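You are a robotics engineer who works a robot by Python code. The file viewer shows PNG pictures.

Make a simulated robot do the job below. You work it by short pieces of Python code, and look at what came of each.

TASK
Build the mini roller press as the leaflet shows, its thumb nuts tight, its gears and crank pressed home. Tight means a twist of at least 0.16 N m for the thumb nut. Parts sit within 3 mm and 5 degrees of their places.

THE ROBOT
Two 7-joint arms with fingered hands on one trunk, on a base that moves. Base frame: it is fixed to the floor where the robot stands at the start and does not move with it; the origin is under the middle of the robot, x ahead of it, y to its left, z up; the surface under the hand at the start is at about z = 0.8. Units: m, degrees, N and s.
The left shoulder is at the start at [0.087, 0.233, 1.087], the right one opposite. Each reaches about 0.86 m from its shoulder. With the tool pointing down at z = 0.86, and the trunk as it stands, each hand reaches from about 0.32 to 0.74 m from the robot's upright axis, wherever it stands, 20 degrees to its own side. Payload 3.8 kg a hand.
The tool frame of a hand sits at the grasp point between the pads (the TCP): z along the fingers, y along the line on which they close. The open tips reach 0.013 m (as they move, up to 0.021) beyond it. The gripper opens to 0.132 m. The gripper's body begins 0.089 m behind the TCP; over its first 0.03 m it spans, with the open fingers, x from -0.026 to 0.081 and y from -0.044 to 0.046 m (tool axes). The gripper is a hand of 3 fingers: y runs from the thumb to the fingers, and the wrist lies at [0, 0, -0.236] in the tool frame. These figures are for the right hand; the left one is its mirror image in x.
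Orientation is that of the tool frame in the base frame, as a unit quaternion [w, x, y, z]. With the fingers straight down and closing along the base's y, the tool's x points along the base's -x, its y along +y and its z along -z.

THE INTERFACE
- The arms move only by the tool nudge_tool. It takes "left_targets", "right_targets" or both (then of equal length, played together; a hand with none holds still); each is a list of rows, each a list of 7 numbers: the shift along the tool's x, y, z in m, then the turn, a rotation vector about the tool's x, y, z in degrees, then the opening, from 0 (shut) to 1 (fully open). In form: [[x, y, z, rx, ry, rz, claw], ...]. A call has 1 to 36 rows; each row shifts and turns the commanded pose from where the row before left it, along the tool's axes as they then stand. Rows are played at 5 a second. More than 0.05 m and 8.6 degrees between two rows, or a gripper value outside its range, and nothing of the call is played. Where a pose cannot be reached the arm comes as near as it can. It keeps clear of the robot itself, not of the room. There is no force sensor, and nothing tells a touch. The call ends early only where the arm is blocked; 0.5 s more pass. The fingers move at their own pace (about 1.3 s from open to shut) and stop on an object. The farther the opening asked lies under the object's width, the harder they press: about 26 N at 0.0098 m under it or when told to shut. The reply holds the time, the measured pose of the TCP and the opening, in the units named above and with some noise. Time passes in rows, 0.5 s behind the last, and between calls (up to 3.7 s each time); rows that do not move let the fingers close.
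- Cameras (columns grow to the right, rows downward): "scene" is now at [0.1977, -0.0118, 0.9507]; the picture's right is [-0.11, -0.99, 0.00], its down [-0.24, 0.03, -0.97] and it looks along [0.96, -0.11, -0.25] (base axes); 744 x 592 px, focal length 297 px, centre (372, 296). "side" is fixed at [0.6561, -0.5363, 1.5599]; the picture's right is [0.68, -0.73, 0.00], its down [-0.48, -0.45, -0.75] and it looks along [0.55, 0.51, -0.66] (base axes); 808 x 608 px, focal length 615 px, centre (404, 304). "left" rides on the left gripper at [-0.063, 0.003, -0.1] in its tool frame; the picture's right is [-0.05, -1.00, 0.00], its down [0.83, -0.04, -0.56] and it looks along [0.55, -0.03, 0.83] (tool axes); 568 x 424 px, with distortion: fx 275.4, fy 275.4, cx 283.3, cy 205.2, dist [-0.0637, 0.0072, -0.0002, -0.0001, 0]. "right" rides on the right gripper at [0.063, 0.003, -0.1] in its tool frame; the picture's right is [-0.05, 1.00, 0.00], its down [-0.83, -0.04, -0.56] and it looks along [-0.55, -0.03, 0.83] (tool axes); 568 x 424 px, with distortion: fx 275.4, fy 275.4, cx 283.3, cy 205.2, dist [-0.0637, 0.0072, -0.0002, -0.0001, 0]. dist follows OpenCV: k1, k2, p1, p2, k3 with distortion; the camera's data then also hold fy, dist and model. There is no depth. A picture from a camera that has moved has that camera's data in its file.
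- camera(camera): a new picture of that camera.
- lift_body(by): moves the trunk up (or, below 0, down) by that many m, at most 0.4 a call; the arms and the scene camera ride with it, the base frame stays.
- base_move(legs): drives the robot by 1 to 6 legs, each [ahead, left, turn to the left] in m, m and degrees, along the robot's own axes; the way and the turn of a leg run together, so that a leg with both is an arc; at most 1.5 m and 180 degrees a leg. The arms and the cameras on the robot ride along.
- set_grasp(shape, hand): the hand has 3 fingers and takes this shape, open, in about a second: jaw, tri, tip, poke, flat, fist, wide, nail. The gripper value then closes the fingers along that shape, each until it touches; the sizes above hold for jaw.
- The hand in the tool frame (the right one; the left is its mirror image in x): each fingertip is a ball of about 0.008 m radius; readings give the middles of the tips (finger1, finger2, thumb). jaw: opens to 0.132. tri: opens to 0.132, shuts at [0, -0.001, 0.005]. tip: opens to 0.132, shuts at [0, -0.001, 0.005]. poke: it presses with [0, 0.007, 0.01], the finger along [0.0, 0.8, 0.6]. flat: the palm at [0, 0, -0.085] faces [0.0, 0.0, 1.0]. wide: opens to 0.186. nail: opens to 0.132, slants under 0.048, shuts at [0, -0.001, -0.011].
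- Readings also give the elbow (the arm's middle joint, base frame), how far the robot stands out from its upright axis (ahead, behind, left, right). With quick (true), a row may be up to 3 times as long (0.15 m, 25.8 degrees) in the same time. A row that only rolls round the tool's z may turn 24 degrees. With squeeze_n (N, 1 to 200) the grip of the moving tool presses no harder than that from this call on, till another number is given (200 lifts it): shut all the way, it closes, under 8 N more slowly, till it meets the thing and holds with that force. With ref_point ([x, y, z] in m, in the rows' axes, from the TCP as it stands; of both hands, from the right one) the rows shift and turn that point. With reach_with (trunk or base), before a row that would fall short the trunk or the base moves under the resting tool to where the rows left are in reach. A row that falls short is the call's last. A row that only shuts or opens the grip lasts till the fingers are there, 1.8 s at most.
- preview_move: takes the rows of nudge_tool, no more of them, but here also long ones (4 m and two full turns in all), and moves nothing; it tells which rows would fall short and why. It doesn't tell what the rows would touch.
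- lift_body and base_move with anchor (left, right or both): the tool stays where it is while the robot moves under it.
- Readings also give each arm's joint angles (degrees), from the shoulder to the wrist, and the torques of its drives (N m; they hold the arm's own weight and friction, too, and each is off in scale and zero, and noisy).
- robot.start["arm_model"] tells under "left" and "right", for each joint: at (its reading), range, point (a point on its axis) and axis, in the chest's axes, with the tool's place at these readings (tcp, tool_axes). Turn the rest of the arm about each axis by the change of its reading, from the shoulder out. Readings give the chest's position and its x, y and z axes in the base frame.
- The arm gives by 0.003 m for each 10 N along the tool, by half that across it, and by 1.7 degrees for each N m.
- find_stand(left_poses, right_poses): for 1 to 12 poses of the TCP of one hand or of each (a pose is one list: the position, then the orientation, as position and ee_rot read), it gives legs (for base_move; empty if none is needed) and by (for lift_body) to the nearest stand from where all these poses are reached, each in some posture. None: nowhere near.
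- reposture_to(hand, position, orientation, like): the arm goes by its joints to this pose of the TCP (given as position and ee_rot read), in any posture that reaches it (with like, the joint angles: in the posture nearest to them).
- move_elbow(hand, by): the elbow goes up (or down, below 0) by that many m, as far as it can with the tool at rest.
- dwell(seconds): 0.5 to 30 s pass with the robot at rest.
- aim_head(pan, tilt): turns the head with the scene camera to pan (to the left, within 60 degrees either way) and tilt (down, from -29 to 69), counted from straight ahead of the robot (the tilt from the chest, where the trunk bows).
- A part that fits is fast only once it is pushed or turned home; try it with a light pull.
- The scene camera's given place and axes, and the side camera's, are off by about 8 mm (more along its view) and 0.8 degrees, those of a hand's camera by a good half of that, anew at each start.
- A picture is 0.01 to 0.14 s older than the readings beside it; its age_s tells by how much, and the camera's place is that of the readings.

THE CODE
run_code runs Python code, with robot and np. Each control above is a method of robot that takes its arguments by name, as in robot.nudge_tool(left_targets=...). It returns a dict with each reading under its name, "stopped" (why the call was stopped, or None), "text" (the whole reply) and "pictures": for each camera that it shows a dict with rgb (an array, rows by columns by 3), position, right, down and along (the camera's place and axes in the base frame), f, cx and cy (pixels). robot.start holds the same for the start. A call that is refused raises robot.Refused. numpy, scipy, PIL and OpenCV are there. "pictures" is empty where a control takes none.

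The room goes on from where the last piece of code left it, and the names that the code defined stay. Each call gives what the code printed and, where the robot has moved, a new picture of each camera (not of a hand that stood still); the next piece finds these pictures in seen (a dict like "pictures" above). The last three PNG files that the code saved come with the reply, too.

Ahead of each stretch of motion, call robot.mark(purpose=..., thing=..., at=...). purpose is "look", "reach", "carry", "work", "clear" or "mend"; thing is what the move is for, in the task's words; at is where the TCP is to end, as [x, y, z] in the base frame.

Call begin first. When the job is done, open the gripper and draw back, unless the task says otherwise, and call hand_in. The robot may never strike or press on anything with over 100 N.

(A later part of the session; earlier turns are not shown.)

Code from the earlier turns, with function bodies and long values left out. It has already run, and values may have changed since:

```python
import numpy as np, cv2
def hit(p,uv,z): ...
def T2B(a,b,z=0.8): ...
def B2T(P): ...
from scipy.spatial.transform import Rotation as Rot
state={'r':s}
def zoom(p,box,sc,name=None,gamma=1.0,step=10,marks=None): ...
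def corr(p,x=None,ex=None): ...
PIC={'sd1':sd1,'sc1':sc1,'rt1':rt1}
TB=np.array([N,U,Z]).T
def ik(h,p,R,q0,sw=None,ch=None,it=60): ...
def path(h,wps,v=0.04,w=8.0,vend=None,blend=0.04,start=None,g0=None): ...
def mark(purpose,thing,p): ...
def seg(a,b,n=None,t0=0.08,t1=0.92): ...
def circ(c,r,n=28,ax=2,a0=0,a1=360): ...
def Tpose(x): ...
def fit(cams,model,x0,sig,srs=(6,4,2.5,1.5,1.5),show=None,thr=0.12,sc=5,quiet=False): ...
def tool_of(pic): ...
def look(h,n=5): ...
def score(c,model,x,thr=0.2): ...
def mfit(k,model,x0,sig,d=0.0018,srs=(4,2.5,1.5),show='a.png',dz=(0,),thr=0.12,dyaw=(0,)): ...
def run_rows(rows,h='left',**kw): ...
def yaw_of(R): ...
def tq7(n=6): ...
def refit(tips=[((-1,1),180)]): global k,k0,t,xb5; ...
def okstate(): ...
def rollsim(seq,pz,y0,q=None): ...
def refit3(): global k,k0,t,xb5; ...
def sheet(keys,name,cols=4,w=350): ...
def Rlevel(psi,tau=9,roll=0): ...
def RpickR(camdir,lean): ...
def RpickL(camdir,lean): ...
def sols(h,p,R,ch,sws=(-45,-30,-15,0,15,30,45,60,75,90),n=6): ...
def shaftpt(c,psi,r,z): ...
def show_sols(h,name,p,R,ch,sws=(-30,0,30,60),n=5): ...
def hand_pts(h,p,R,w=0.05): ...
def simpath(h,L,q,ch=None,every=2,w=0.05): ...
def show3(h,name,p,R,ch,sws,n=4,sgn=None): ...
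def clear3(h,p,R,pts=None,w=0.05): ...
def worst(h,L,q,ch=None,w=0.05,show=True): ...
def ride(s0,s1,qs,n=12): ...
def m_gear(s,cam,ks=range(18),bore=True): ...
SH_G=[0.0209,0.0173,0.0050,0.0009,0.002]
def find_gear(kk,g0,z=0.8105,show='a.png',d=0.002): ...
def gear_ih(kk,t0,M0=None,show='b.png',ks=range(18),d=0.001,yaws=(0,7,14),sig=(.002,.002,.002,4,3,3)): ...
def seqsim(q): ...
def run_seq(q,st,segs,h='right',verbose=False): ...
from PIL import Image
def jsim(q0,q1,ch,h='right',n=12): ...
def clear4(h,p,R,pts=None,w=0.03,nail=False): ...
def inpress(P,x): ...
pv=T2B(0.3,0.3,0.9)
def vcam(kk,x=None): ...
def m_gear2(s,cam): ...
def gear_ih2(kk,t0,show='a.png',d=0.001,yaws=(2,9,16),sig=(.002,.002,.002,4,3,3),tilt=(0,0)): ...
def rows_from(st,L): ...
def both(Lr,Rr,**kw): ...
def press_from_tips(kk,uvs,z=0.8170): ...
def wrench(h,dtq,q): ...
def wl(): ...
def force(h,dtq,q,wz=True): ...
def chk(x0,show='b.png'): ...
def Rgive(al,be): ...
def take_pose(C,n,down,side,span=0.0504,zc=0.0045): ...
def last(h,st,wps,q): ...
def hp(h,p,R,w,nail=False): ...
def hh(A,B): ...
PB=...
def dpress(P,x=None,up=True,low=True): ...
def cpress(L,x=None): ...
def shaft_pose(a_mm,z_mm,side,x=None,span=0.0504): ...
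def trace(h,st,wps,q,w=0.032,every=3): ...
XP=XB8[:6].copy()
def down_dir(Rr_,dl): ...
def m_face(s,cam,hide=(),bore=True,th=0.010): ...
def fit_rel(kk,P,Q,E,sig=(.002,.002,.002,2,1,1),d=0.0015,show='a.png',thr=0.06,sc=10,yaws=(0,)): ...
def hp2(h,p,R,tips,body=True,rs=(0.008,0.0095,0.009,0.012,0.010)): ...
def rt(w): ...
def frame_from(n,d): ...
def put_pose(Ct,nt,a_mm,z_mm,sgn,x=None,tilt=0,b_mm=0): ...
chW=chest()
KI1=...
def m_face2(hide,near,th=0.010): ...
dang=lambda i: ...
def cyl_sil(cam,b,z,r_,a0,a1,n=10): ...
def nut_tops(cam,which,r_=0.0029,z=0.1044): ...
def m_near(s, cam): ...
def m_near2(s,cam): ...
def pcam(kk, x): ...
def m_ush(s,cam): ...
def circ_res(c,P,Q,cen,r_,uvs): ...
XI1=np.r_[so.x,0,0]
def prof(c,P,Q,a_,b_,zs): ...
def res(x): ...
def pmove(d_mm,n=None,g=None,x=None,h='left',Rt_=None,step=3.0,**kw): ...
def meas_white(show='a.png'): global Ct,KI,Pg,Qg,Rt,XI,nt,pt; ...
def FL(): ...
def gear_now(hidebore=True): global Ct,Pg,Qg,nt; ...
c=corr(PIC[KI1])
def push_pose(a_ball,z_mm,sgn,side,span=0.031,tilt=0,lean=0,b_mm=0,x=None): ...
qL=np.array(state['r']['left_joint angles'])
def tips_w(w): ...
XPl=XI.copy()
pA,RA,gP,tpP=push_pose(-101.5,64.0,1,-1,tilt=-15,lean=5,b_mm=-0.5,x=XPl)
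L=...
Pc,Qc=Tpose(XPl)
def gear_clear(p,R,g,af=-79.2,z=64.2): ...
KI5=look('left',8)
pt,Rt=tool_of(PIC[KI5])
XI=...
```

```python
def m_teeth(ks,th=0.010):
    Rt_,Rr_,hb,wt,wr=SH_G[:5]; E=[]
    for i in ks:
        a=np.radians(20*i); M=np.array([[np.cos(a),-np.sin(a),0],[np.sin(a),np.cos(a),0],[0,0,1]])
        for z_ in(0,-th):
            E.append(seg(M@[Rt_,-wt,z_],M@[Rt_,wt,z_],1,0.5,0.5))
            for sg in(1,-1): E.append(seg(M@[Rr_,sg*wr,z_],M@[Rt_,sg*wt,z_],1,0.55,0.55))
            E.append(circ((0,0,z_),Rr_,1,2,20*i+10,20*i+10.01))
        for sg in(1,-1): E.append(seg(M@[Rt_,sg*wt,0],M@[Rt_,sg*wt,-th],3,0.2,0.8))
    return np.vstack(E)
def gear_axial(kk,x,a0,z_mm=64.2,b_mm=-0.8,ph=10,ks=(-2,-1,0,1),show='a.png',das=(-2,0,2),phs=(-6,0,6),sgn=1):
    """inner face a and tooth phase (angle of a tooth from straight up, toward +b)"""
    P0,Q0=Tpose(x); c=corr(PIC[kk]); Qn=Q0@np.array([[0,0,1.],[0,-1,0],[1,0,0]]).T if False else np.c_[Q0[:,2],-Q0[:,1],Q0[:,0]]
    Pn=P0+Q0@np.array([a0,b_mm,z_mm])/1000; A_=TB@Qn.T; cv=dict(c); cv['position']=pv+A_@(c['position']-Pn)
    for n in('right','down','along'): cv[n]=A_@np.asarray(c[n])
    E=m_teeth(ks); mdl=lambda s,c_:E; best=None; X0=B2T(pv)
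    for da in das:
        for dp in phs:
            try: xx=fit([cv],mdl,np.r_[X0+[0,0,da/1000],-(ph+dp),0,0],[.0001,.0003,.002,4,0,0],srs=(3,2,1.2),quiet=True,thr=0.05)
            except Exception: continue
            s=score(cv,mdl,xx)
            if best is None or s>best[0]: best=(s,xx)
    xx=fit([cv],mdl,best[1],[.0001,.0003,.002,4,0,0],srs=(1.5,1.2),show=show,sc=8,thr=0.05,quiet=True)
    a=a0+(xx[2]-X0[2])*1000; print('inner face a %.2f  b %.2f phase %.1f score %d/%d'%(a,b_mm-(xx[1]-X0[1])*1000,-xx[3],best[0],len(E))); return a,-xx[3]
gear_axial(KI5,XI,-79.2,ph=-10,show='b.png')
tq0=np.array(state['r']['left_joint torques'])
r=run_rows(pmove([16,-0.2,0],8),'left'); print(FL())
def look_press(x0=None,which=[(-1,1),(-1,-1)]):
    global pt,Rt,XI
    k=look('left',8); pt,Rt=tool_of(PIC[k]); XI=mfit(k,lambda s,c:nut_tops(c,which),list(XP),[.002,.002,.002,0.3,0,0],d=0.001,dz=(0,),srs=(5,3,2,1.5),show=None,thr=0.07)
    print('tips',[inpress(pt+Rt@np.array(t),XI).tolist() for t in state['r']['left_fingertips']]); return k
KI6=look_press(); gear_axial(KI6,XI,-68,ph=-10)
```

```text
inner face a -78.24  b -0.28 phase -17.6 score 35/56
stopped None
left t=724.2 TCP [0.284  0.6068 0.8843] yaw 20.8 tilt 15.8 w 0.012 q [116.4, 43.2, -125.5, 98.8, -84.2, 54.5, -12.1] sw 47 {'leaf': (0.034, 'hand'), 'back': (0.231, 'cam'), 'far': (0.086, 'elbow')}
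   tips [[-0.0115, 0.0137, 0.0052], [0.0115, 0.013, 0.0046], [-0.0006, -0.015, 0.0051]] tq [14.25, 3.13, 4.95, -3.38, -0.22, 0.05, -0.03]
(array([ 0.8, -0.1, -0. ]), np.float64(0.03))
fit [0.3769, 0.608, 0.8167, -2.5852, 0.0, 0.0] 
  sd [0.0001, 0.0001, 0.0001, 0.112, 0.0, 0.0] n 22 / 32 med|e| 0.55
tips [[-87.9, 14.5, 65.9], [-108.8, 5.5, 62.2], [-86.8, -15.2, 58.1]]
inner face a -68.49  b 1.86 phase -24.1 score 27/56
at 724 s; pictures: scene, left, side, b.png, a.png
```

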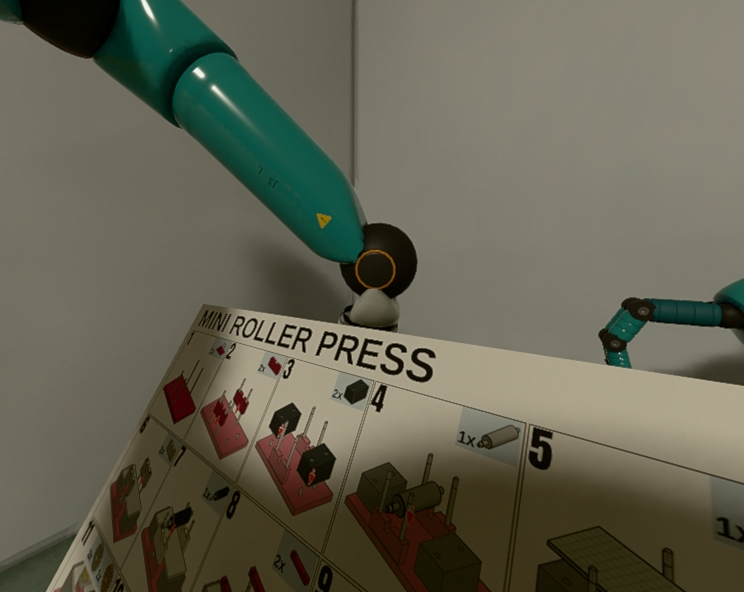

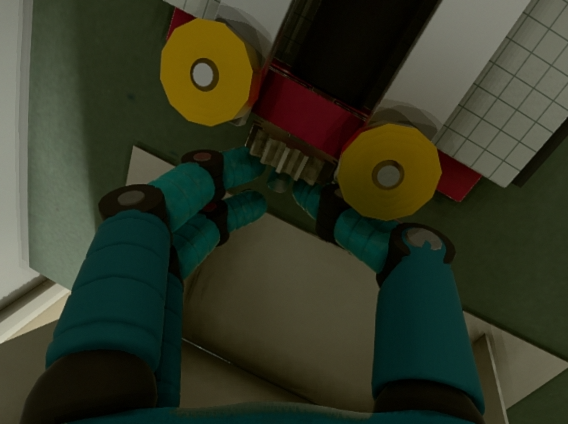

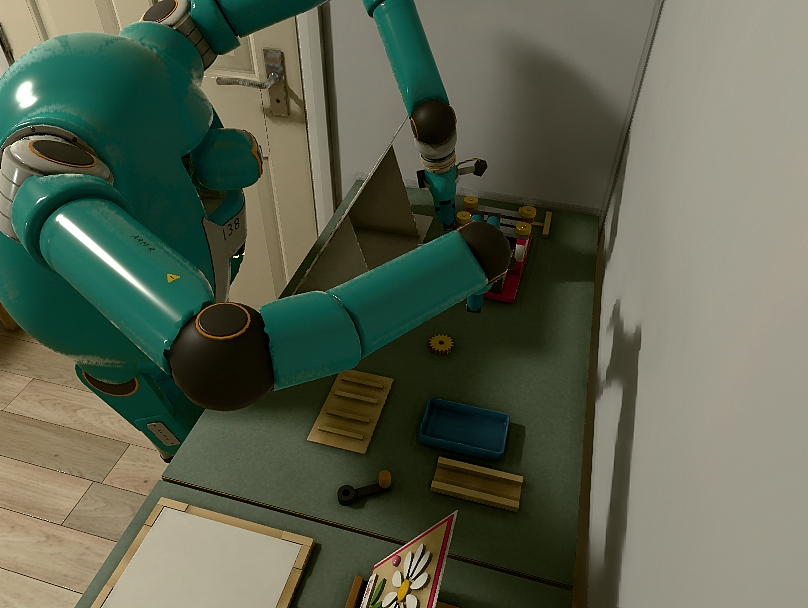

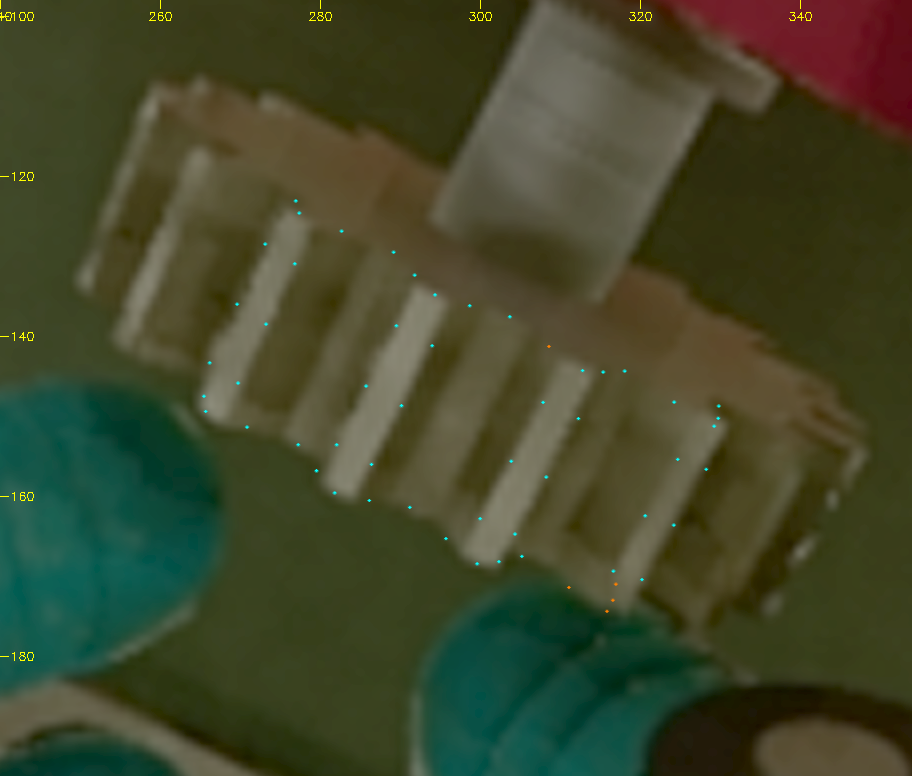

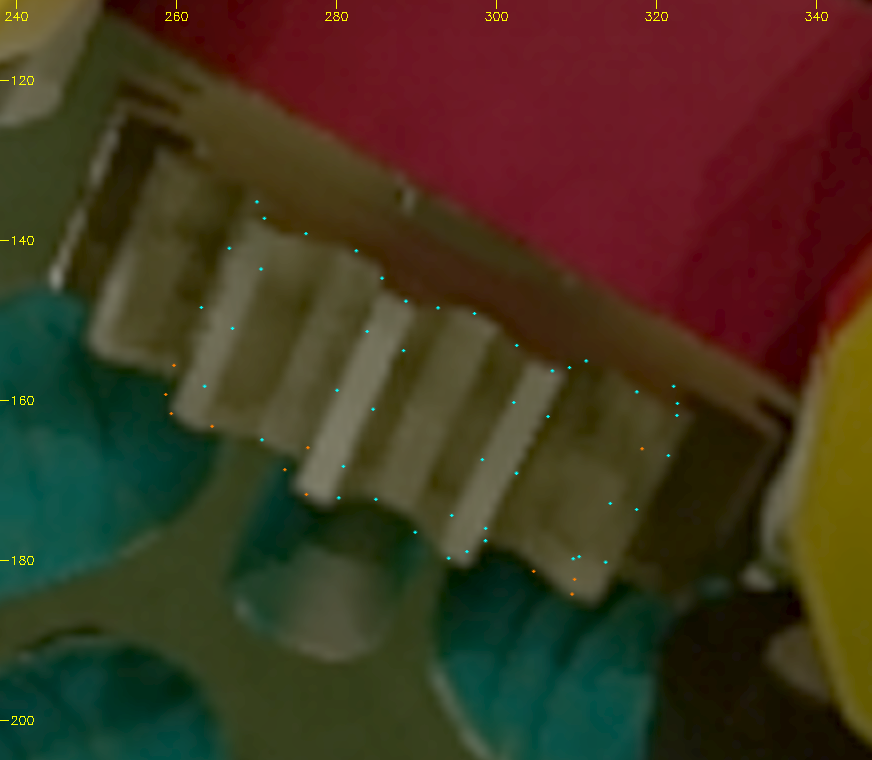

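```python
r=run_rows(pmove([9,0,0],6),'left'); print(FL())
KI7=look_press(); print(inpress(corr(PIC[KI7])['position'],XI)); gear_axial(KI7,XI,-67,ph=-15,phs=(-4,0,4),das=(-1,0,1))
zoom(PIC[KI7],(150,60,430,260),4.5,'b.png',gamma=0.5)
```

```text
stopped None
left t=725.8 TCP [0.2881 0.6061 0.8835] yaw 20.6 tilt 15.7 w 0.0107 q [115.9, 42.6, -124.9, 97.0, -83.2, 55.1, -13.8] sw 47 {'leaf': (0.039, 'hand'), 'back': (0.226, 'cam'), 'far': (0.088, 'elbow')}
   tips [[-0.0115, 0.0137, 0.0052], [0.0115, 0.013, 0.0046], [0.0002, -0.0131, 0.0045]] tq [17.36, 4.61, 6.34, -7.45, -2.14, -1.46, 0.15]
(array([13. ,  0.9, -1.3]), np.float64(0.19))
fit [0.3774, 0.608, 0.8169, -2.388, 0.0, 0.0] 
  sd [0.0001, 0.0001, 0.0001, 0.1049, 0.0, 0.0] n 32 / 32 med|e| 0.49
tips [[-82.5, 13.3, 66.7], [-103.5, 4.5, 63.2], [-83.2, -15.1, 59.8]]
[-38.7  -7.7 179.9]
inner face a -65.08  b -0.48 phase -18.4 score 38/56
at 726 s; pictures: scene, left, side, a.png, b.png
```

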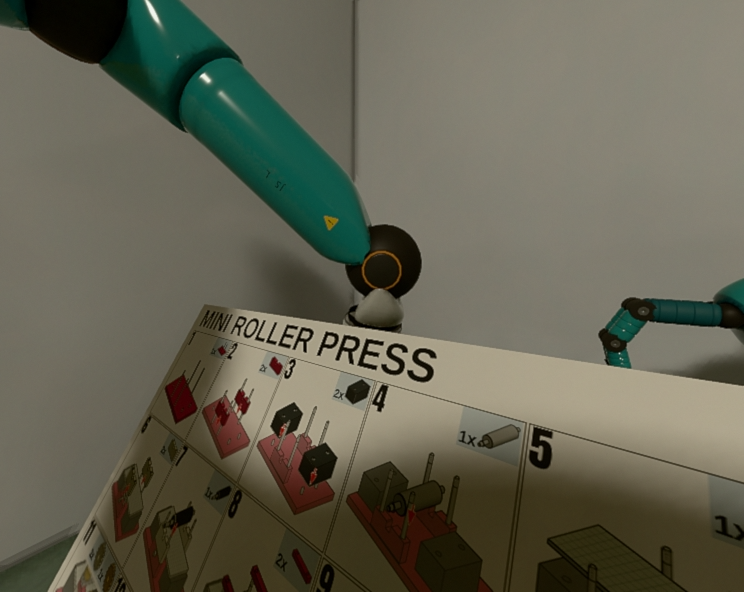

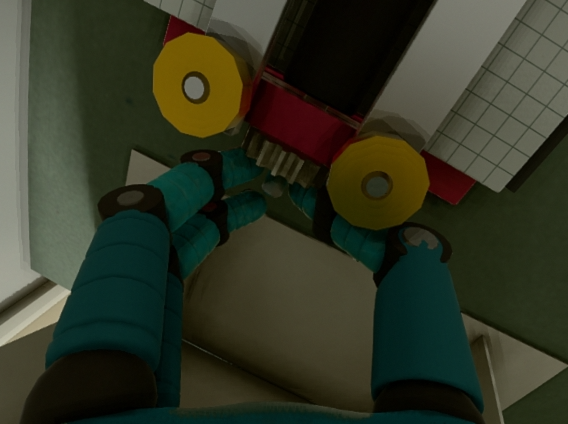

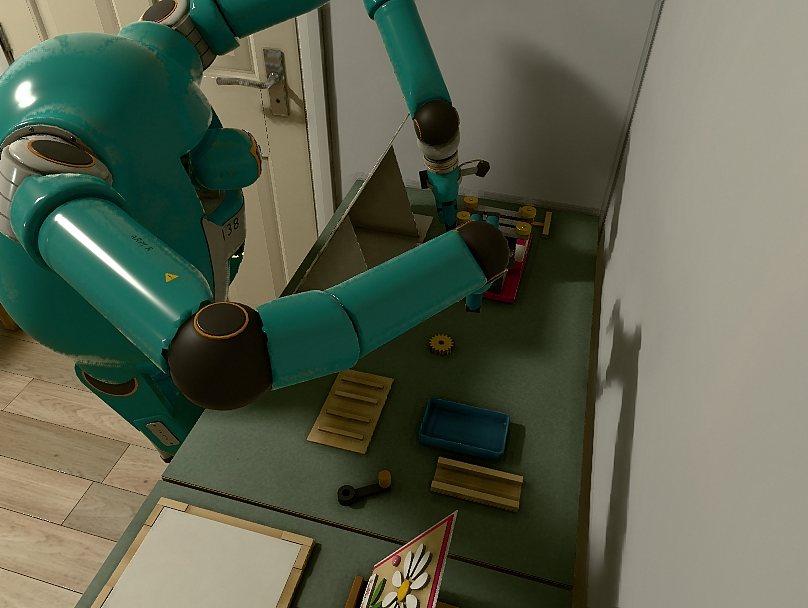

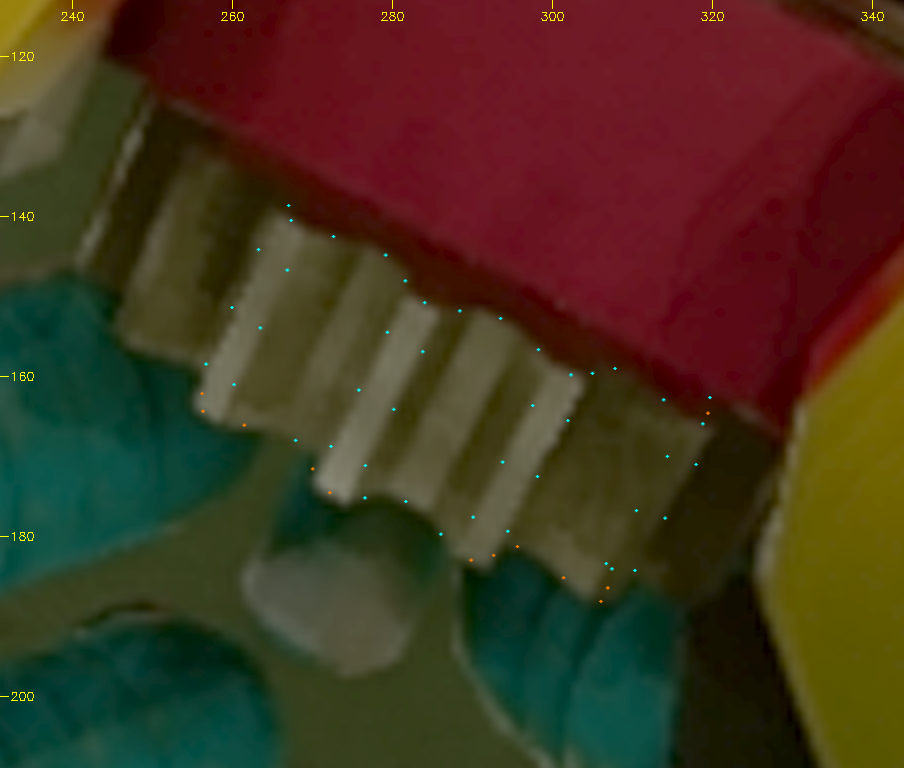

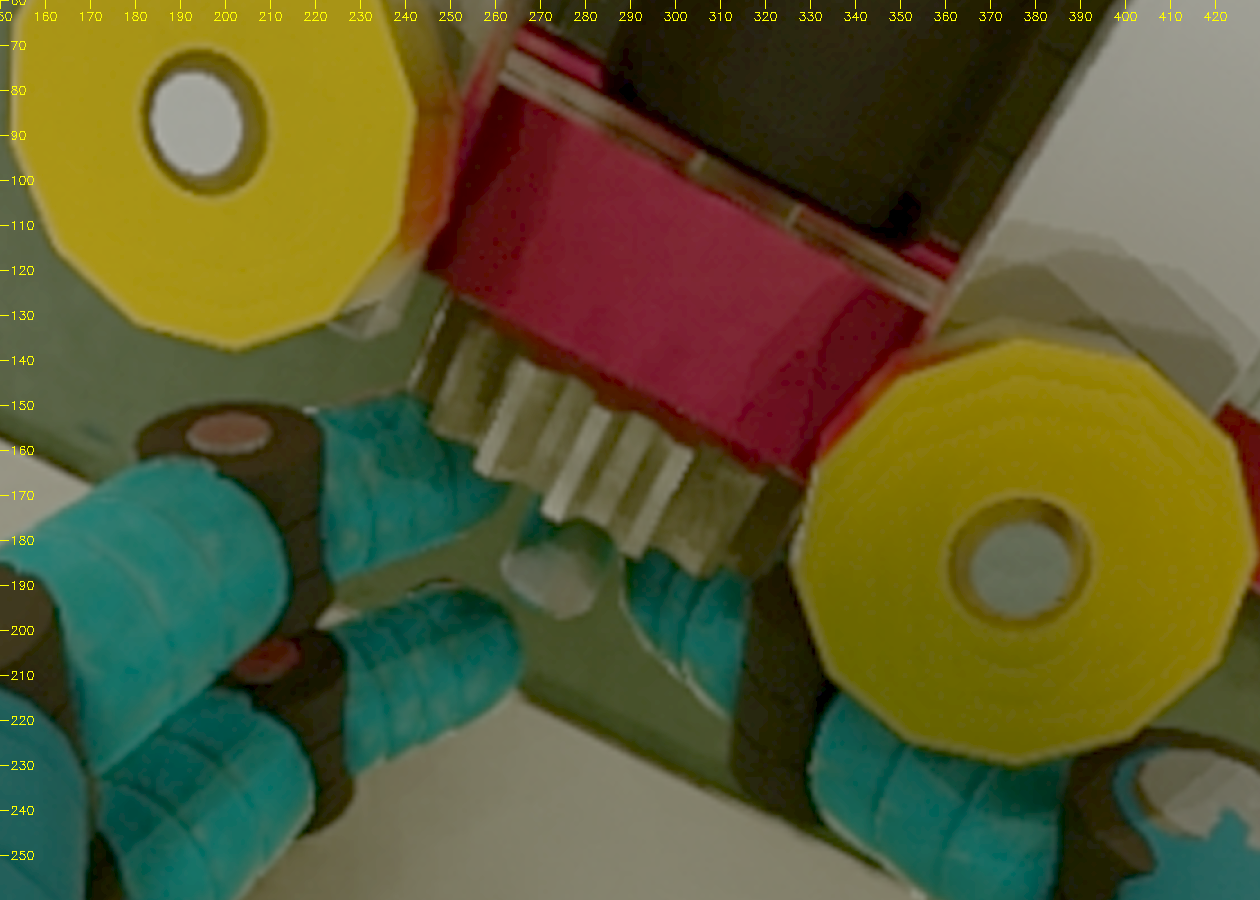

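```python
r=run_rows(pmove([3.5,0,0],3),'left'); print(FL())
KI8=look_press(); gear_axial(KI8,XI,-65.5,ph=-18,phs=(-2,0,2),das=(-1,0,1),show=None)
c=corr(PIC[KI7]); print('shaft end',inpress(hit(c,(273.5,196.3),XI[2]+0.0689),XI))
def pinch_pose(af,at,z_mm,sgn,side,tilt,lean,span=0.049,b_mm=-0.5,x=None):
    """finger ball at axial af, thumb ball at axial at"""
    p,R,g,tp=push_pose((af+at)/2,z_mm,sgn,side,span=span,tilt=tilt,lean=lean,b_mm=b_mm,x=x)
    f=np.array(tp[0] if side<0 else tp[1]); t=np.array(tp[2]); mid=p+R@((f+t)/2); best=None; Q=Tpose(XP if x is None else x)[1]
    for s_ in(1,-1):
        R2=R@Rot.from_euler('z',s_*np.arcsin(abs(af-at)/1000/span)).as_matrix(); e=abs(Q[:,0]@R2@(f-t)*1000-(af-at))
        if best is None or e<best[0]: best=(e,R2)
    R=best[1]; return mid-R@((f+t)/2),R,g,tp
qL=np.array(state['r']['left_joint angles'])
for tl in (-15,-25):
  for ln in (5,9):
    for af,at in ((-74,-75),(-73.5,-76)):
        p,R,g,tp=pinch_pose(af,at,64,1,-1,tl,ln); H=hp2('left',p,R,tp); q2,e,pts2=ik('left',p,R,qL,None,chW)
        print(tl,ln,af,at,round(g,3),cpress(H[:9]+H[10:]),cpress(H[18:27]),clear3('left',p,R,pts2,0.03)['leaf'],inpress(p+R@np.array([0.012,0.0103,0.003]),XP))
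```

```text
stopped None
left t=726.6 TCP [0.2881 0.6063 0.8833] yaw 20.4 tilt 15.6 w 0.0116 q [115.7, 42.5, -124.8, 96.6, -82.8, 55.4, -14.3] sw 47 {'leaf': (0.04, 'hand'), 'back': (0.225, 'cam'), 'far': (0.088, 'elbow')}
   tips [[-0.0115, 0.0137, 0.0052], [0.0115, 0.013, 0.0046], [-0.0001, -0.0135, 0.0029]] tq [19.07, 4.29, 8.07, -9.69, -2.88, -2.51, 0.17]
(array([19.1, -0.4, -1.7]), np.float64(0.26))
fit [0.3779, 0.6067, 0.8169, -2.469, 0.0, 0.0] 
  sd [0.0001, 0.0001, 0.0001, 0.1051, 0.0, 0.0] n 32 / 32 med|e| 0.45
tips [[-82.4, 13.4, 66.5], [-103.4, 4.6, 63.1], [-82.8, -15.7, 61.1]]
inner face a -65.08  b -0.54 phase -19.4 score 38/56
shaft end [-90.6  -2.3  68.9]
-15 5 -74 -75 0.231 (-0.0015, 'nut', 'dist') (0.0001, 'frame', 'dist') (0.057, 'hand') [-94.5   5.8  65.4]
-15 5 -73.5 -76 0.231 (-0.0023, 'nut', 'dist') (0.0013, 'tie', 'mid') (0.056, 'hand') [-94.6   6.4  65.6]
-15 9 -74 -75 0.231 (-0.0001, 'nut', 'dist') (0.0013, 'frame', 'dist') (0.042, 'hand') [-94.5   6.1  64.1]
-15 9 -73.5 -76 0.231 (-0.001, 'nut', 'dist') (0.0026, 'frame', 'dist') (0.042, 'hand') [-94.5   6.7  64.3]
-25 5 -74 -75 0.231 (-0.0008, 'nut', 'dist') (0.0002, 'frame', 'dist') (0.05, 'fore') [-94.5   5.4  66.5]
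-25 5 -73.5 -76 0.231 (-0.0016, 'nut', 'dist') (0.0015, 'frame', 'dist') (0.05, 'fore') [-94.6   6.   66.8]
-25 9 -74 -75 0.231 (-0.0, 'nut', 'dl') (0.0014, 'frame', 'dist') (0.035, 'wrist') [-94.5   6.   65.2]
-25 9 -73.5 -76 0.231 (-0.0006, 'nut', 'dl') (0.0027, 'frame', 'dist') (0.035, 'wrist') [-94.5   6.5  65.5]
at 727 s; pictures: scene, side
```

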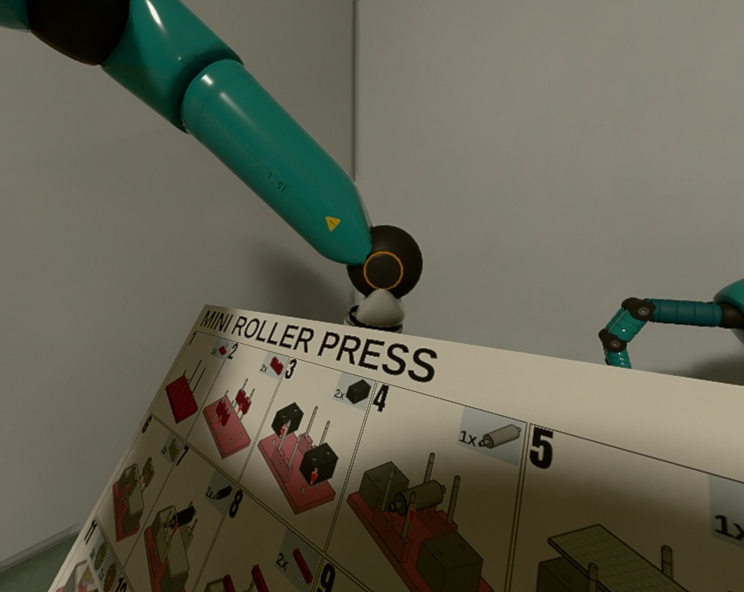

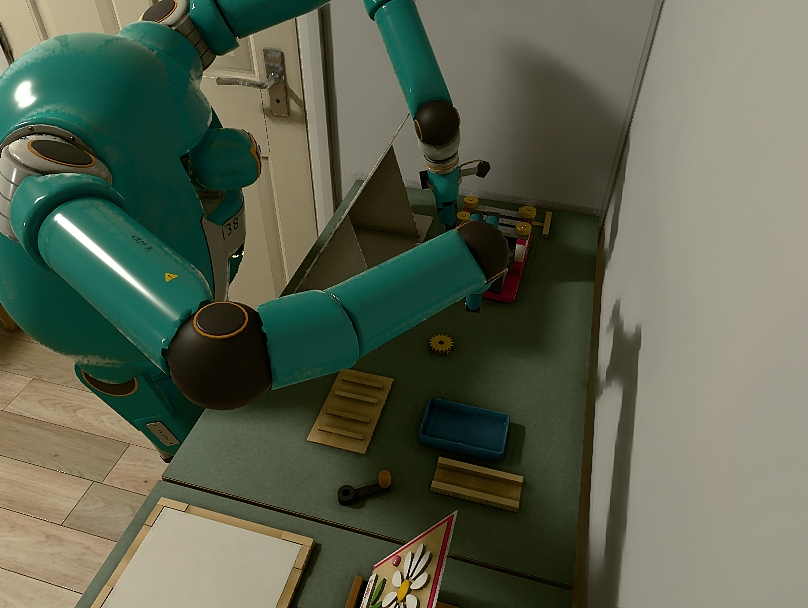

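```python
PB['frame']=((-63.5,-39,0),(63.5,39,81.5))
res_=[]
for tl in (-5,-15,-25,-35):
  for ln in (6,9):
   for dz in (0,-3,-6):
    for af,at in ((-73,-74),(-73.5,-73.5),(-74,-73)):
        p,R,g,tp=pinch_pose(af,at,64+dz*np.cos(np.radians(tl)),1,-1,tl,ln,b_mm=-0.5+dz*np.sin(np.radians(tl))); 
        cl=min(cpress([l for i,l in enumerate(hp2('left',p,R,tips_w(w))) if i not in(9,10)]) for w in (0.030,0.044))
        res_.append((cl,tl,ln,dz,af,at))
for r_ in sorted(res_,reverse=True)[:8]: print(r_)
for tl,ln in ((-25,9),(-35,9),(-35,6)):
    p,R,g,tp=pinch_pose(-73.5,-73.5,62,1,-1,tl,ln); q2,e,pts2=ik('left',p,R,qL,None,chW); print(tl,ln,q2.round(0),clear3('left',p,R,pts2,0.03))
```

```text
((-0.0001, 'frame', 'dl'), -15, 9, -6, -73.5, -73.5)
((-0.0002, 'tie', 'dl'), -25, 9, -3, -73.5, -73.5)
((-0.0003, 'nut', 'dist'), -15, 9, -6, -73, -74)
((-0.0003, 'nut', 'dist'), -25, 9, -6, -73.5, -73.5)
((-0.0004, 'nut', 'dl'), -35, 9, -3, -73.5, -73.5)
((-0.0004, 'nut', 'dist'), -15, 9, -3, -73.5, -73.5)
((-0.0005, 'nut', 'dl'), -25, 9, 0, -73.5, -73.5)
((-0.0005, 'nut', 'dist'), -15, 9, 0, -73.5, -73.5)
-25 9 [ 118.   36. -129.   99.  -92.   58.  -11.] {'leaf': (0.036, 'wrist'), 'back': (0.225, 'cam'), 'far': (0.147, 'elbow'), 'table': (0.059, 'tip')}
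-35 9 [ 119.   28. -131.   96.  -93.   64.   -6.] {'leaf': (0.026, 'fore'), 'back': (0.226, 'cam'), 'far': (0.189, 'elbow'), 'table': (0.056, 'tip')}
-35 6 [ 118.   27. -130.   93.  -89.   66.  -10.] {'leaf': (0.035, 'fore'), 'back': (0.219, 'cam'), 'far': (0.189, 'elbow'), 'table': (0.056, 'tip')}
at 727 s; pictures: none, as the robot has not moved
```

```python
p5,R5=tool_of(PIC[KI5]); Qp=Tpose(XP)[1]; stL=(p5+Qp@np.array([28.5,-0.2,0])/1000,R5)
XPl=np.r_[0.3778,0.6075,0.8169,-2.43,0,0]; Pc,Qc=Tpose(XPl)
pC,RC,gC,tpC=pinch_pose(-74,-74,61,1,-1,-15,9,b_mm=0.2,x=XPl)
back=(stL[0]-Qp[:,0]*0.0125,R5)
L=[(stL[0]-Qp[:,0]*d,R5,gP) for d in (0.004,0.009,0.0125)]+[(back[0],R5,0.25),(back[0],R5,0.36)]+path('left',[(pC,RC,0.36)],v=0.005,w=3.5,vend=0.002,start=back,g0=0.36)
print([gear_clear(*l,af=-65) for l in L[2:]]); print([cpress(hp2('left',p,R,tips_w(g*0.132)),XPl)[0] for p,R,g in L[2:]])
r=run_rows(rows_from(stL,L),'left'); stL=(pC,RC)
KI9=look_press(); gear_axial(KI9,XI,-65.5,ph=-18,phs=(-2,0,2),das=(-1,0,1),show=None)
zoom(PIC[KI9],(150,60,430,260),4.5,'a.png',gamma=0.5)
```

```text
[np.float64(0.8), np.float64(0.2), np.float64(4.6), np.float64(4.6), np.float64(4.8), np.float64(5.2), np.float64(5.5), np.float64(5.7)]
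[0.0023, 0.0027, 0.0039, 0.004, 0.003, 0.0017, 0.0007, -0.0]
stopped None
left t=729.5 TCP [0.2951 0.6068 0.8781] yaw 11.9 tilt 17.2 w 0.0474 q [115.8, 43.5, -125.6, 99.4, -89.1, 52.1, -17.5] sw 47 {'leaf': (0.032, 'hand'), 'back': (0.224, 'cam'), 'far': (0.084, 'elbow')}
   tips [[-0.0118, 0.0319, 0.0046], [0.0128, 0.0319, 0.0053], [-0.0001, -0.0335, 0.0038]] tq [14.09, 3.04, 4.97, -3.13, -0.19, 0.0, -0.03]
fit [0.3779, 0.6075, 0.8162, -2.4517, 0.0, 0.0] 
  sd [0.0001, 0.0001, 0.0001, 0.1127, 0.0, 0.0] n 32 / 32 med|e| 0.42
tips [[-77.1, 31.0, 67.8], [-100.5, 26.2, 62.2], [-72.5, -33.5, 52.3]]
inner face a -65.19  b -0.84 phase -17.4 score 49/56
at 729 s; pictures: scene, left, side, a.png
```

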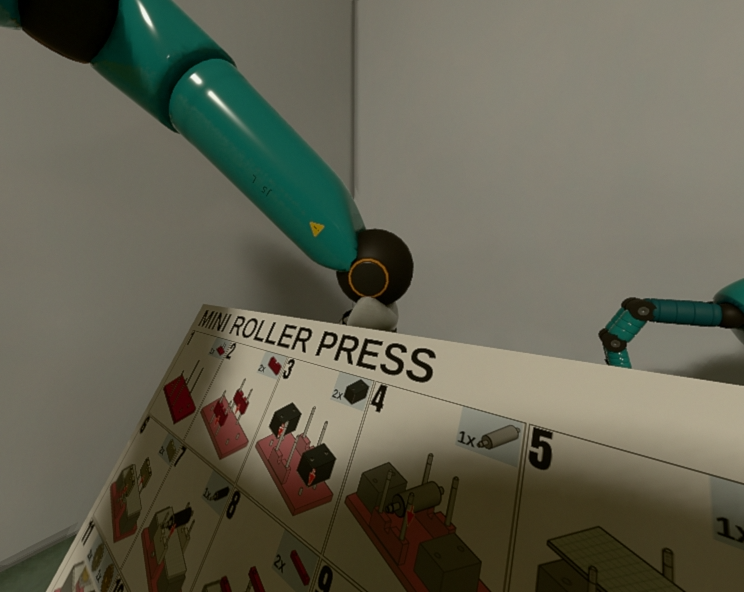

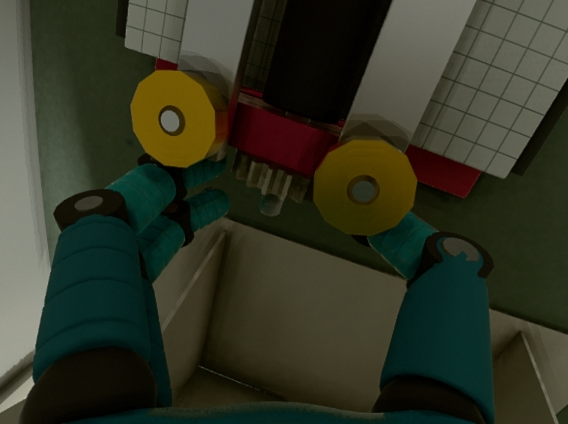

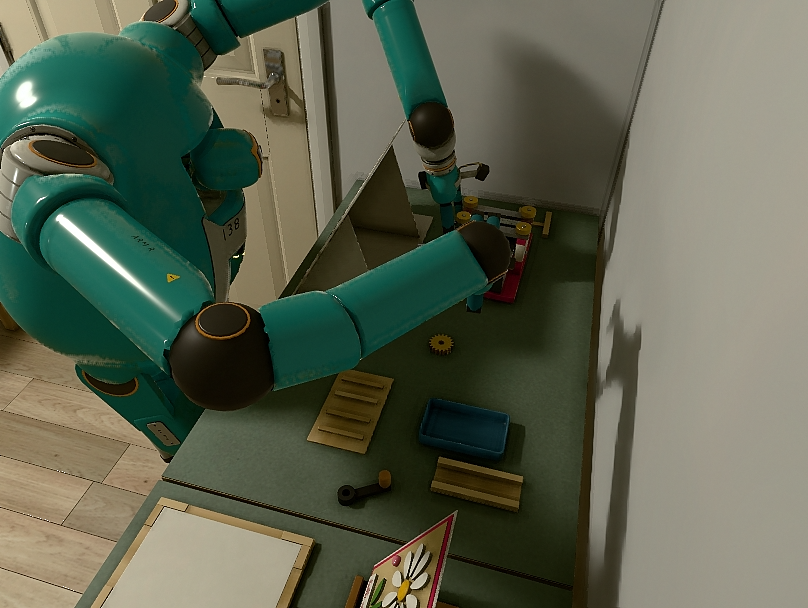

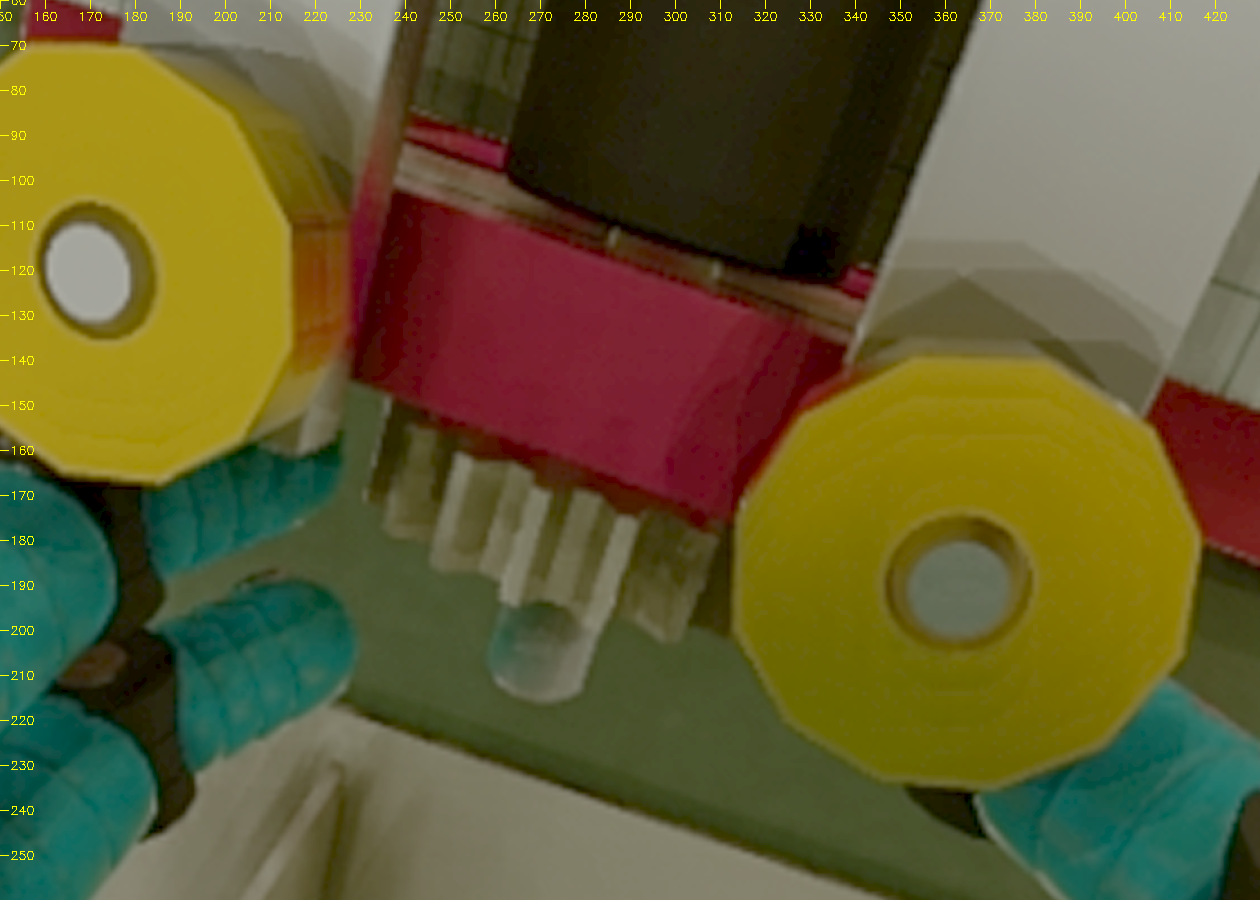

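```python
tq0=np.array(state['r']['left_joint torques'])
rows=pmove([0.8,0,0],1,g=0.17)+[[0,0,0,0,0,0,0.17]]*2
r=run_rows(rows,'left',squeeze_n=8); print(FL())
KJ0=look_press(); gear_axial(KJ0,XI,-65.5,ph=-18,phs=(-2,0,2),das=(-1,0,1),show=None); XJ0=XI.copy()
r=run_rows(pmove([-6,0,0],4),'left'); print(FL())
KJ1=look_press(); gear_axial(KJ1,XI,-67.5,ph=-18,phs=(-2,0,2),das=(-3,-1.5,0,1.5),show='b.png'); XJ1=XI.copy()
o1=zoom(PIC[KJ0],(190,110,370,250),4,None,gamma=0.5); o2=zoom(PIC[KJ1],(190,110,370,250),4,None,gamma=0.5); Image.fromarray(np.hstack([o1,o2])).save('a.png')
```

```text
stopped None
left t=731.0 TCP [0.2967 0.6084 0.879 ] yaw 11.9 tilt 17.2 w 0.0276 q [115.7, 43.5, -125.6, 99.2, -89.1, 52.1, -17.7] sw 47 {'leaf': (0.034, 'hand'), 'back': (0.222, 'cam'), 'far': (0.084, 'elbow')}
   tips [[-0.0115, 0.0241, 0.005], [0.0117, 0.0153, 0.0027], [0.0003, -0.0209, 0.0038]] tq [15.15, 3.58, 4.89, -2.91, -0.25, 0.14, -0.01]
(array([-0.7,  0.3,  2.4]), np.float64(-0.02))
fit [0.3779, 0.6064, 0.8175, -2.3771, 0.0, 0.0] 
  sd [0.0001, 0.0001, 0.0001, 0.1062, 0.0, 0.0] n 32 / 32 med|e| 0.47
tips [[-74.4, 24.3, 65.2], [-94.9, 10.8, 60.8], [-75.0, -20.9, 54.3]]
inner face a -65.37  b -0.11 phase -16.6 score 43/56
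stopped None
left t=732.3 TCP [0.294  0.6074 0.8793] yaw 11.9 tilt 17.2 w 0.0266 q [115.9, 43.8, -125.8, 100.4, -89.9, 51.9, -16.7] sw 47 {'leaf': (0.03, 'hand'), 'back': (0.226, 'cam'), 'far': (0.083, 'elbow')}
   tips [[-0.0113, 0.0227, 0.0058], [0.0117, 0.0153, 0.0027], [0.0003, -0.0209, 0.0038]] tq [13.85, 3.46, 4.12, -1.01, 0.51, 0.54, -0.02]
(array([-5.3, -0.1,  2.6]), np.float64(-0.03))
fit [0.3781, 0.6066, 0.8163, -2.3681, 0.0, 0.0] 
  sd [0.0001, 0.0001, 0.0001, 0.1013, 0.0, 0.0] n 32 / 32 med|e| 0.42
tips [[-77.8, 22.9, 64.0], [-98.5, 10.5, 60.7], [-78.6, -21.2, 54.3]]
inner face a -68.13  b -0.52 phase -16.5 score 48/56
at 733 s; pictures: scene, left, side, b.png, a.png
```

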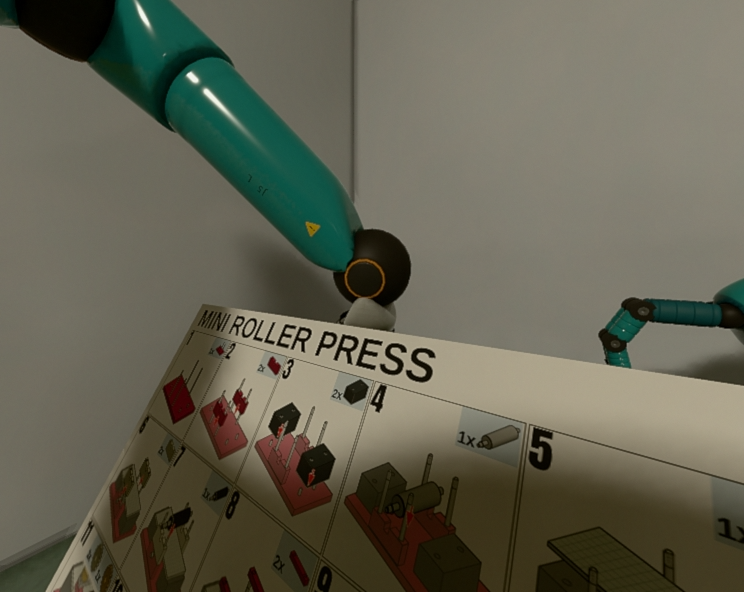

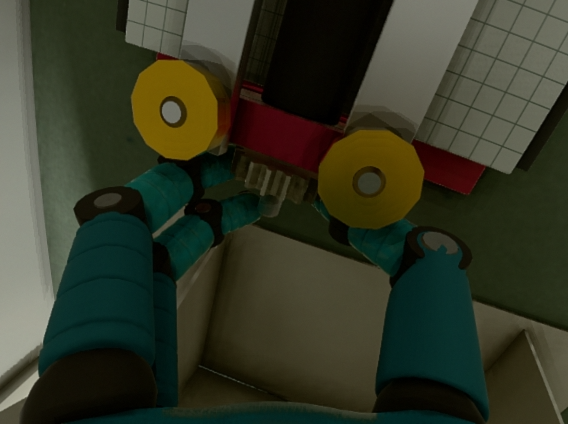

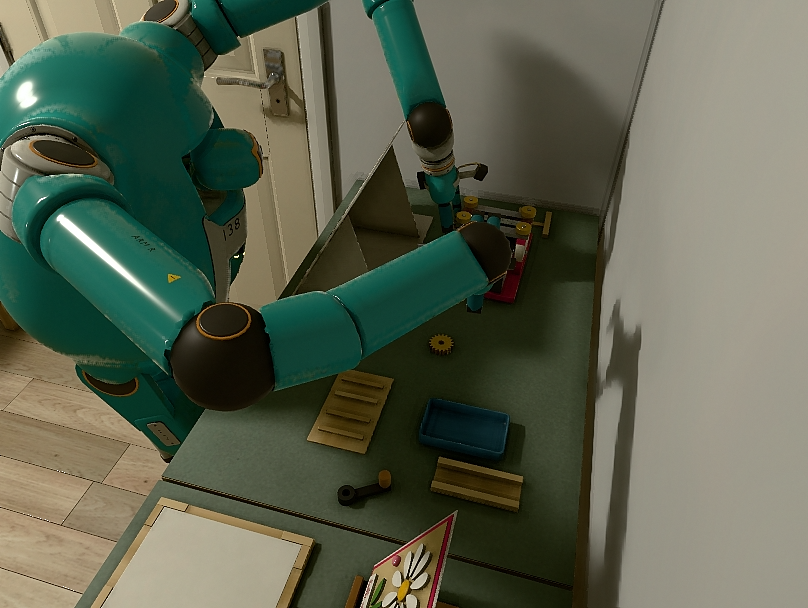

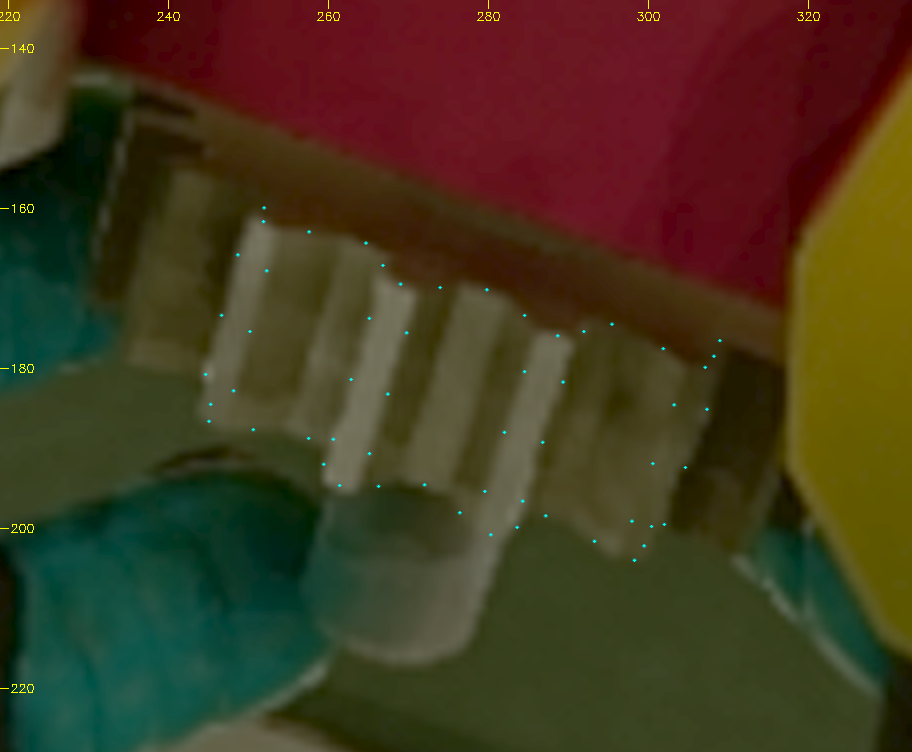

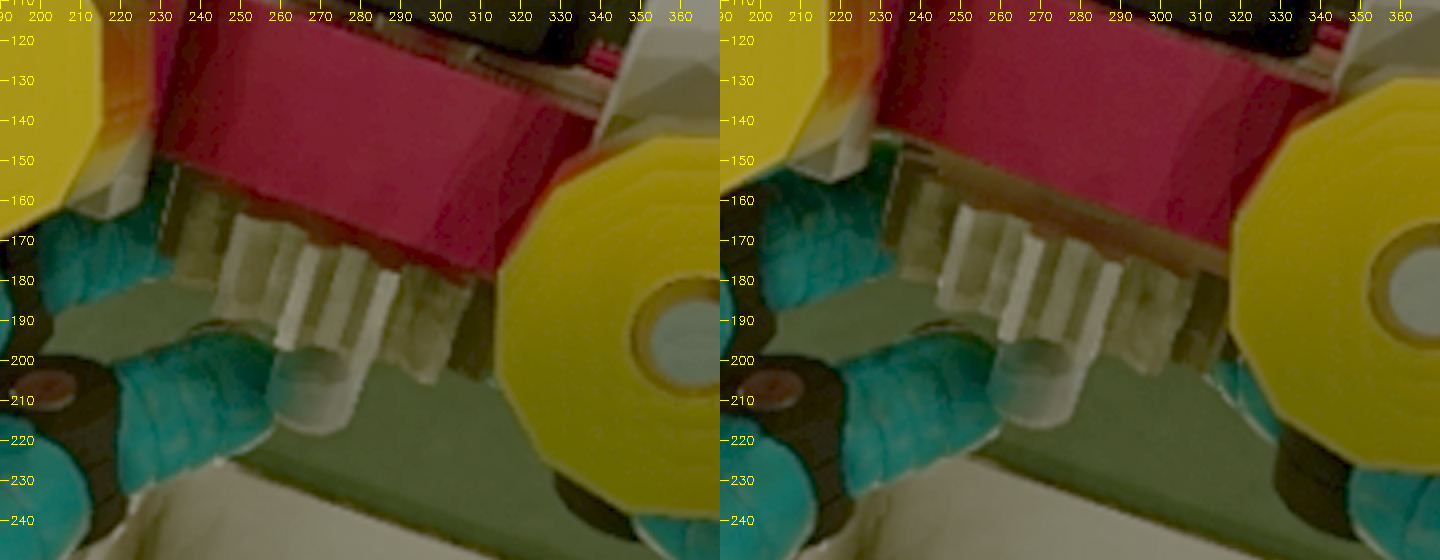

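```python
mark('clear','white gear',T2B(0.29,0.58,0.95))
rows=pmove([4.2,0,0],2)+pmove([0,0,0],1,g=0.30)+pmove([-1.5,0,0],1,g=0.37)
r=run_rows(rows,'left'); KJ2=look_press(); aW,phW=gear_axial(KJ2,XI,-66.7,ph=-17,phs=(-2,0,2),das=(-1.5,0,1.5),show=None)
CYL=[((-77.5,-65,-0.8,64.2,20.9),'white')]
def cpress2(L,x=None):
    best=cpress(L,x); P0,Q=Tpose(XP if x is None else x); T=(np.array([l[0] for l in L])-P0)@Q*1000; r_=np.array([l[1] for l in L])*1000
    for (a0,a1,b_,z_,R_),nm in CYL:
        d=np.hypot(np.maximum(np.hypot(T[:,1]-b_,T[:,2]-z_)-R_,0),np.maximum(np.maximum(a0-T[:,0],T[:,0]-a1),0))-r_; i=d.argmin()
        if d[i]/1000<best[0]: best=(round(float(d[i])/1000,4),nm,L[i][2])
    return best
tipsB=[[-0.012,0.012,0.003],[0.012,0.0245,0.0055],[0,-0.0215,0.004]]
q0=np.array([119,36,-140,87,-40,36,94.])
for tl in (-8,0,8,15):
  for ln in (-6,-3,0):
    out=[]
    for a_ in (-76,-100):
        p,R,g,tp=push_pose(a_,26,-1,1,span=0.048,tilt=tl,lean=ln); H=hp2('left',p,R,tipsB); q,e,pts=ik('left',p,R,q0,55,chW,it=150); c=clear3('left',p,R,pts,0.03)
        out.append((cpress2(H),c['leaf'],c['far'][0]))
    print(tl,ln,'wrist',B2T(p-0.236*R[:,2]).round(3),q.round(0),out[0][0],out[1][1:],round(e,4))
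```

```text
stopped None
left t=734.4 TCP [0.2941 0.6073 0.8797] yaw 11.9 tilt 17.1 w 0.0485 q [115.9, 43.8, -125.6, 100.1, -89.6, 52.1, -17.1] sw 47 {'leaf': (0.031, 'hand'), 'back': (0.225, 'cam'), 'far': (0.083, 'elbow')}
   tips [[-0.0121, 0.0325, 0.005], [0.0122, 0.032, 0.0045], [0.0004, -0.0329, 0.0044]] tq [14.77, 3.85, 4.47, -2.57, -0.25, 0.04, 0.05]
fit [0.3781, 0.6067, 0.8163, -2.361, 0.0, 0.0] 
  sd [0.0001, 0.0001, 0.0001, 0.0958, 0.0, 0.0] n 32 / 32 med|e| 0.40
tips [[-79.4, 32.0, 67.5], [-102.6, 26.5, 62.9], [-75.6, -32.6, 51.5]]
inner face a -67.86  b -0.52 phase -16.5 score 42/56
-8 -6 wrist [0.246 0.581 1.079] [ 117.   43. -135.  100.  -81.   39.  128.] (-0.0049, 'tie', 'knuck') ((0.019, 'fore'), 0.108) 0.0001
-8 -3 wrist [0.259 0.58  1.08 ] [ 117.   42. -134.   97.  -74.   42.  123.] (-0.0074, 'tie', 'knuck') ((0.03, 'fore'), 0.113) 0.0
-8 0 wrist [0.271 0.579 1.081] [ 116.   41. -134.   94.  -69.   45.  118.] (-0.0098, 'tie', 'knuck') ((0.038, 'fore'), 0.117) 0.0
0 -6 wrist [0.247 0.614 1.081] [ 117.   47. -136.   99.  -70.   33.  116.] (0.0002, 'tie', 'knuck') ((0.021, 'fore'), 0.09) 0.0001
0 -3 wrist [0.26  0.613 1.082] [ 116.   45. -135.   96.  -64.   37.  110.] (-0.0024, 'tie', 'prox') ((0.031, 'fore'), 0.094) 0.0
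0 0 wrist [0.273 0.613 1.083] [ 115.   44. -135.   93.  -59.   41.  106.] (-0.0055, 'nut', 'prox') ((0.039, 'fore'), 0.099) 0.0
8 -6 wrist [0.249 0.647 1.079] [ 115.   50. -137.   97.  -54.   30.   98.] (0.0027, 'frame', 'dist') ((0.02, 'fore'), 0.073) 0.0
8 -3 wrist [0.261 0.647 1.08 ] [ 115.   49. -136.   94.  -49.   34.   94.] (0.0017, 'frame', 'mid') ((0.029, 'fore'), 0.077) 0.0
8 0 wrist [0.274 0.646 1.081] [ 114.   47. -136.   91.  -46.   38.   91.] (0.0003, 'frame', 'mid') ((0.037, 'fore'), 0.082) 0.0
15 -6 wrist [0.25  0.676 1.073] [ 113.   52. -137.   94.  -38.   29.   81.] (0.0019, 'white', 'dist') ((0.017, 'fore'), 0.06) 0.0
15 -3 wrist [0.263 0.675 1.074] [ 113.   51. -137.   91.  -35.   34.   79.] (0.0015, 'white', 'dist') ((0.025, 'fore'), 0.064) 0.0
15 0 wrist [0.275 0.675 1.075] [ 112.   49. -136.   88.  -34.   39.   78.] (0.0008, 'frame', 'dist') ((0.033, 'fore'), 0.069) 0.0
at 734 s; pictures: scene, left, side
```

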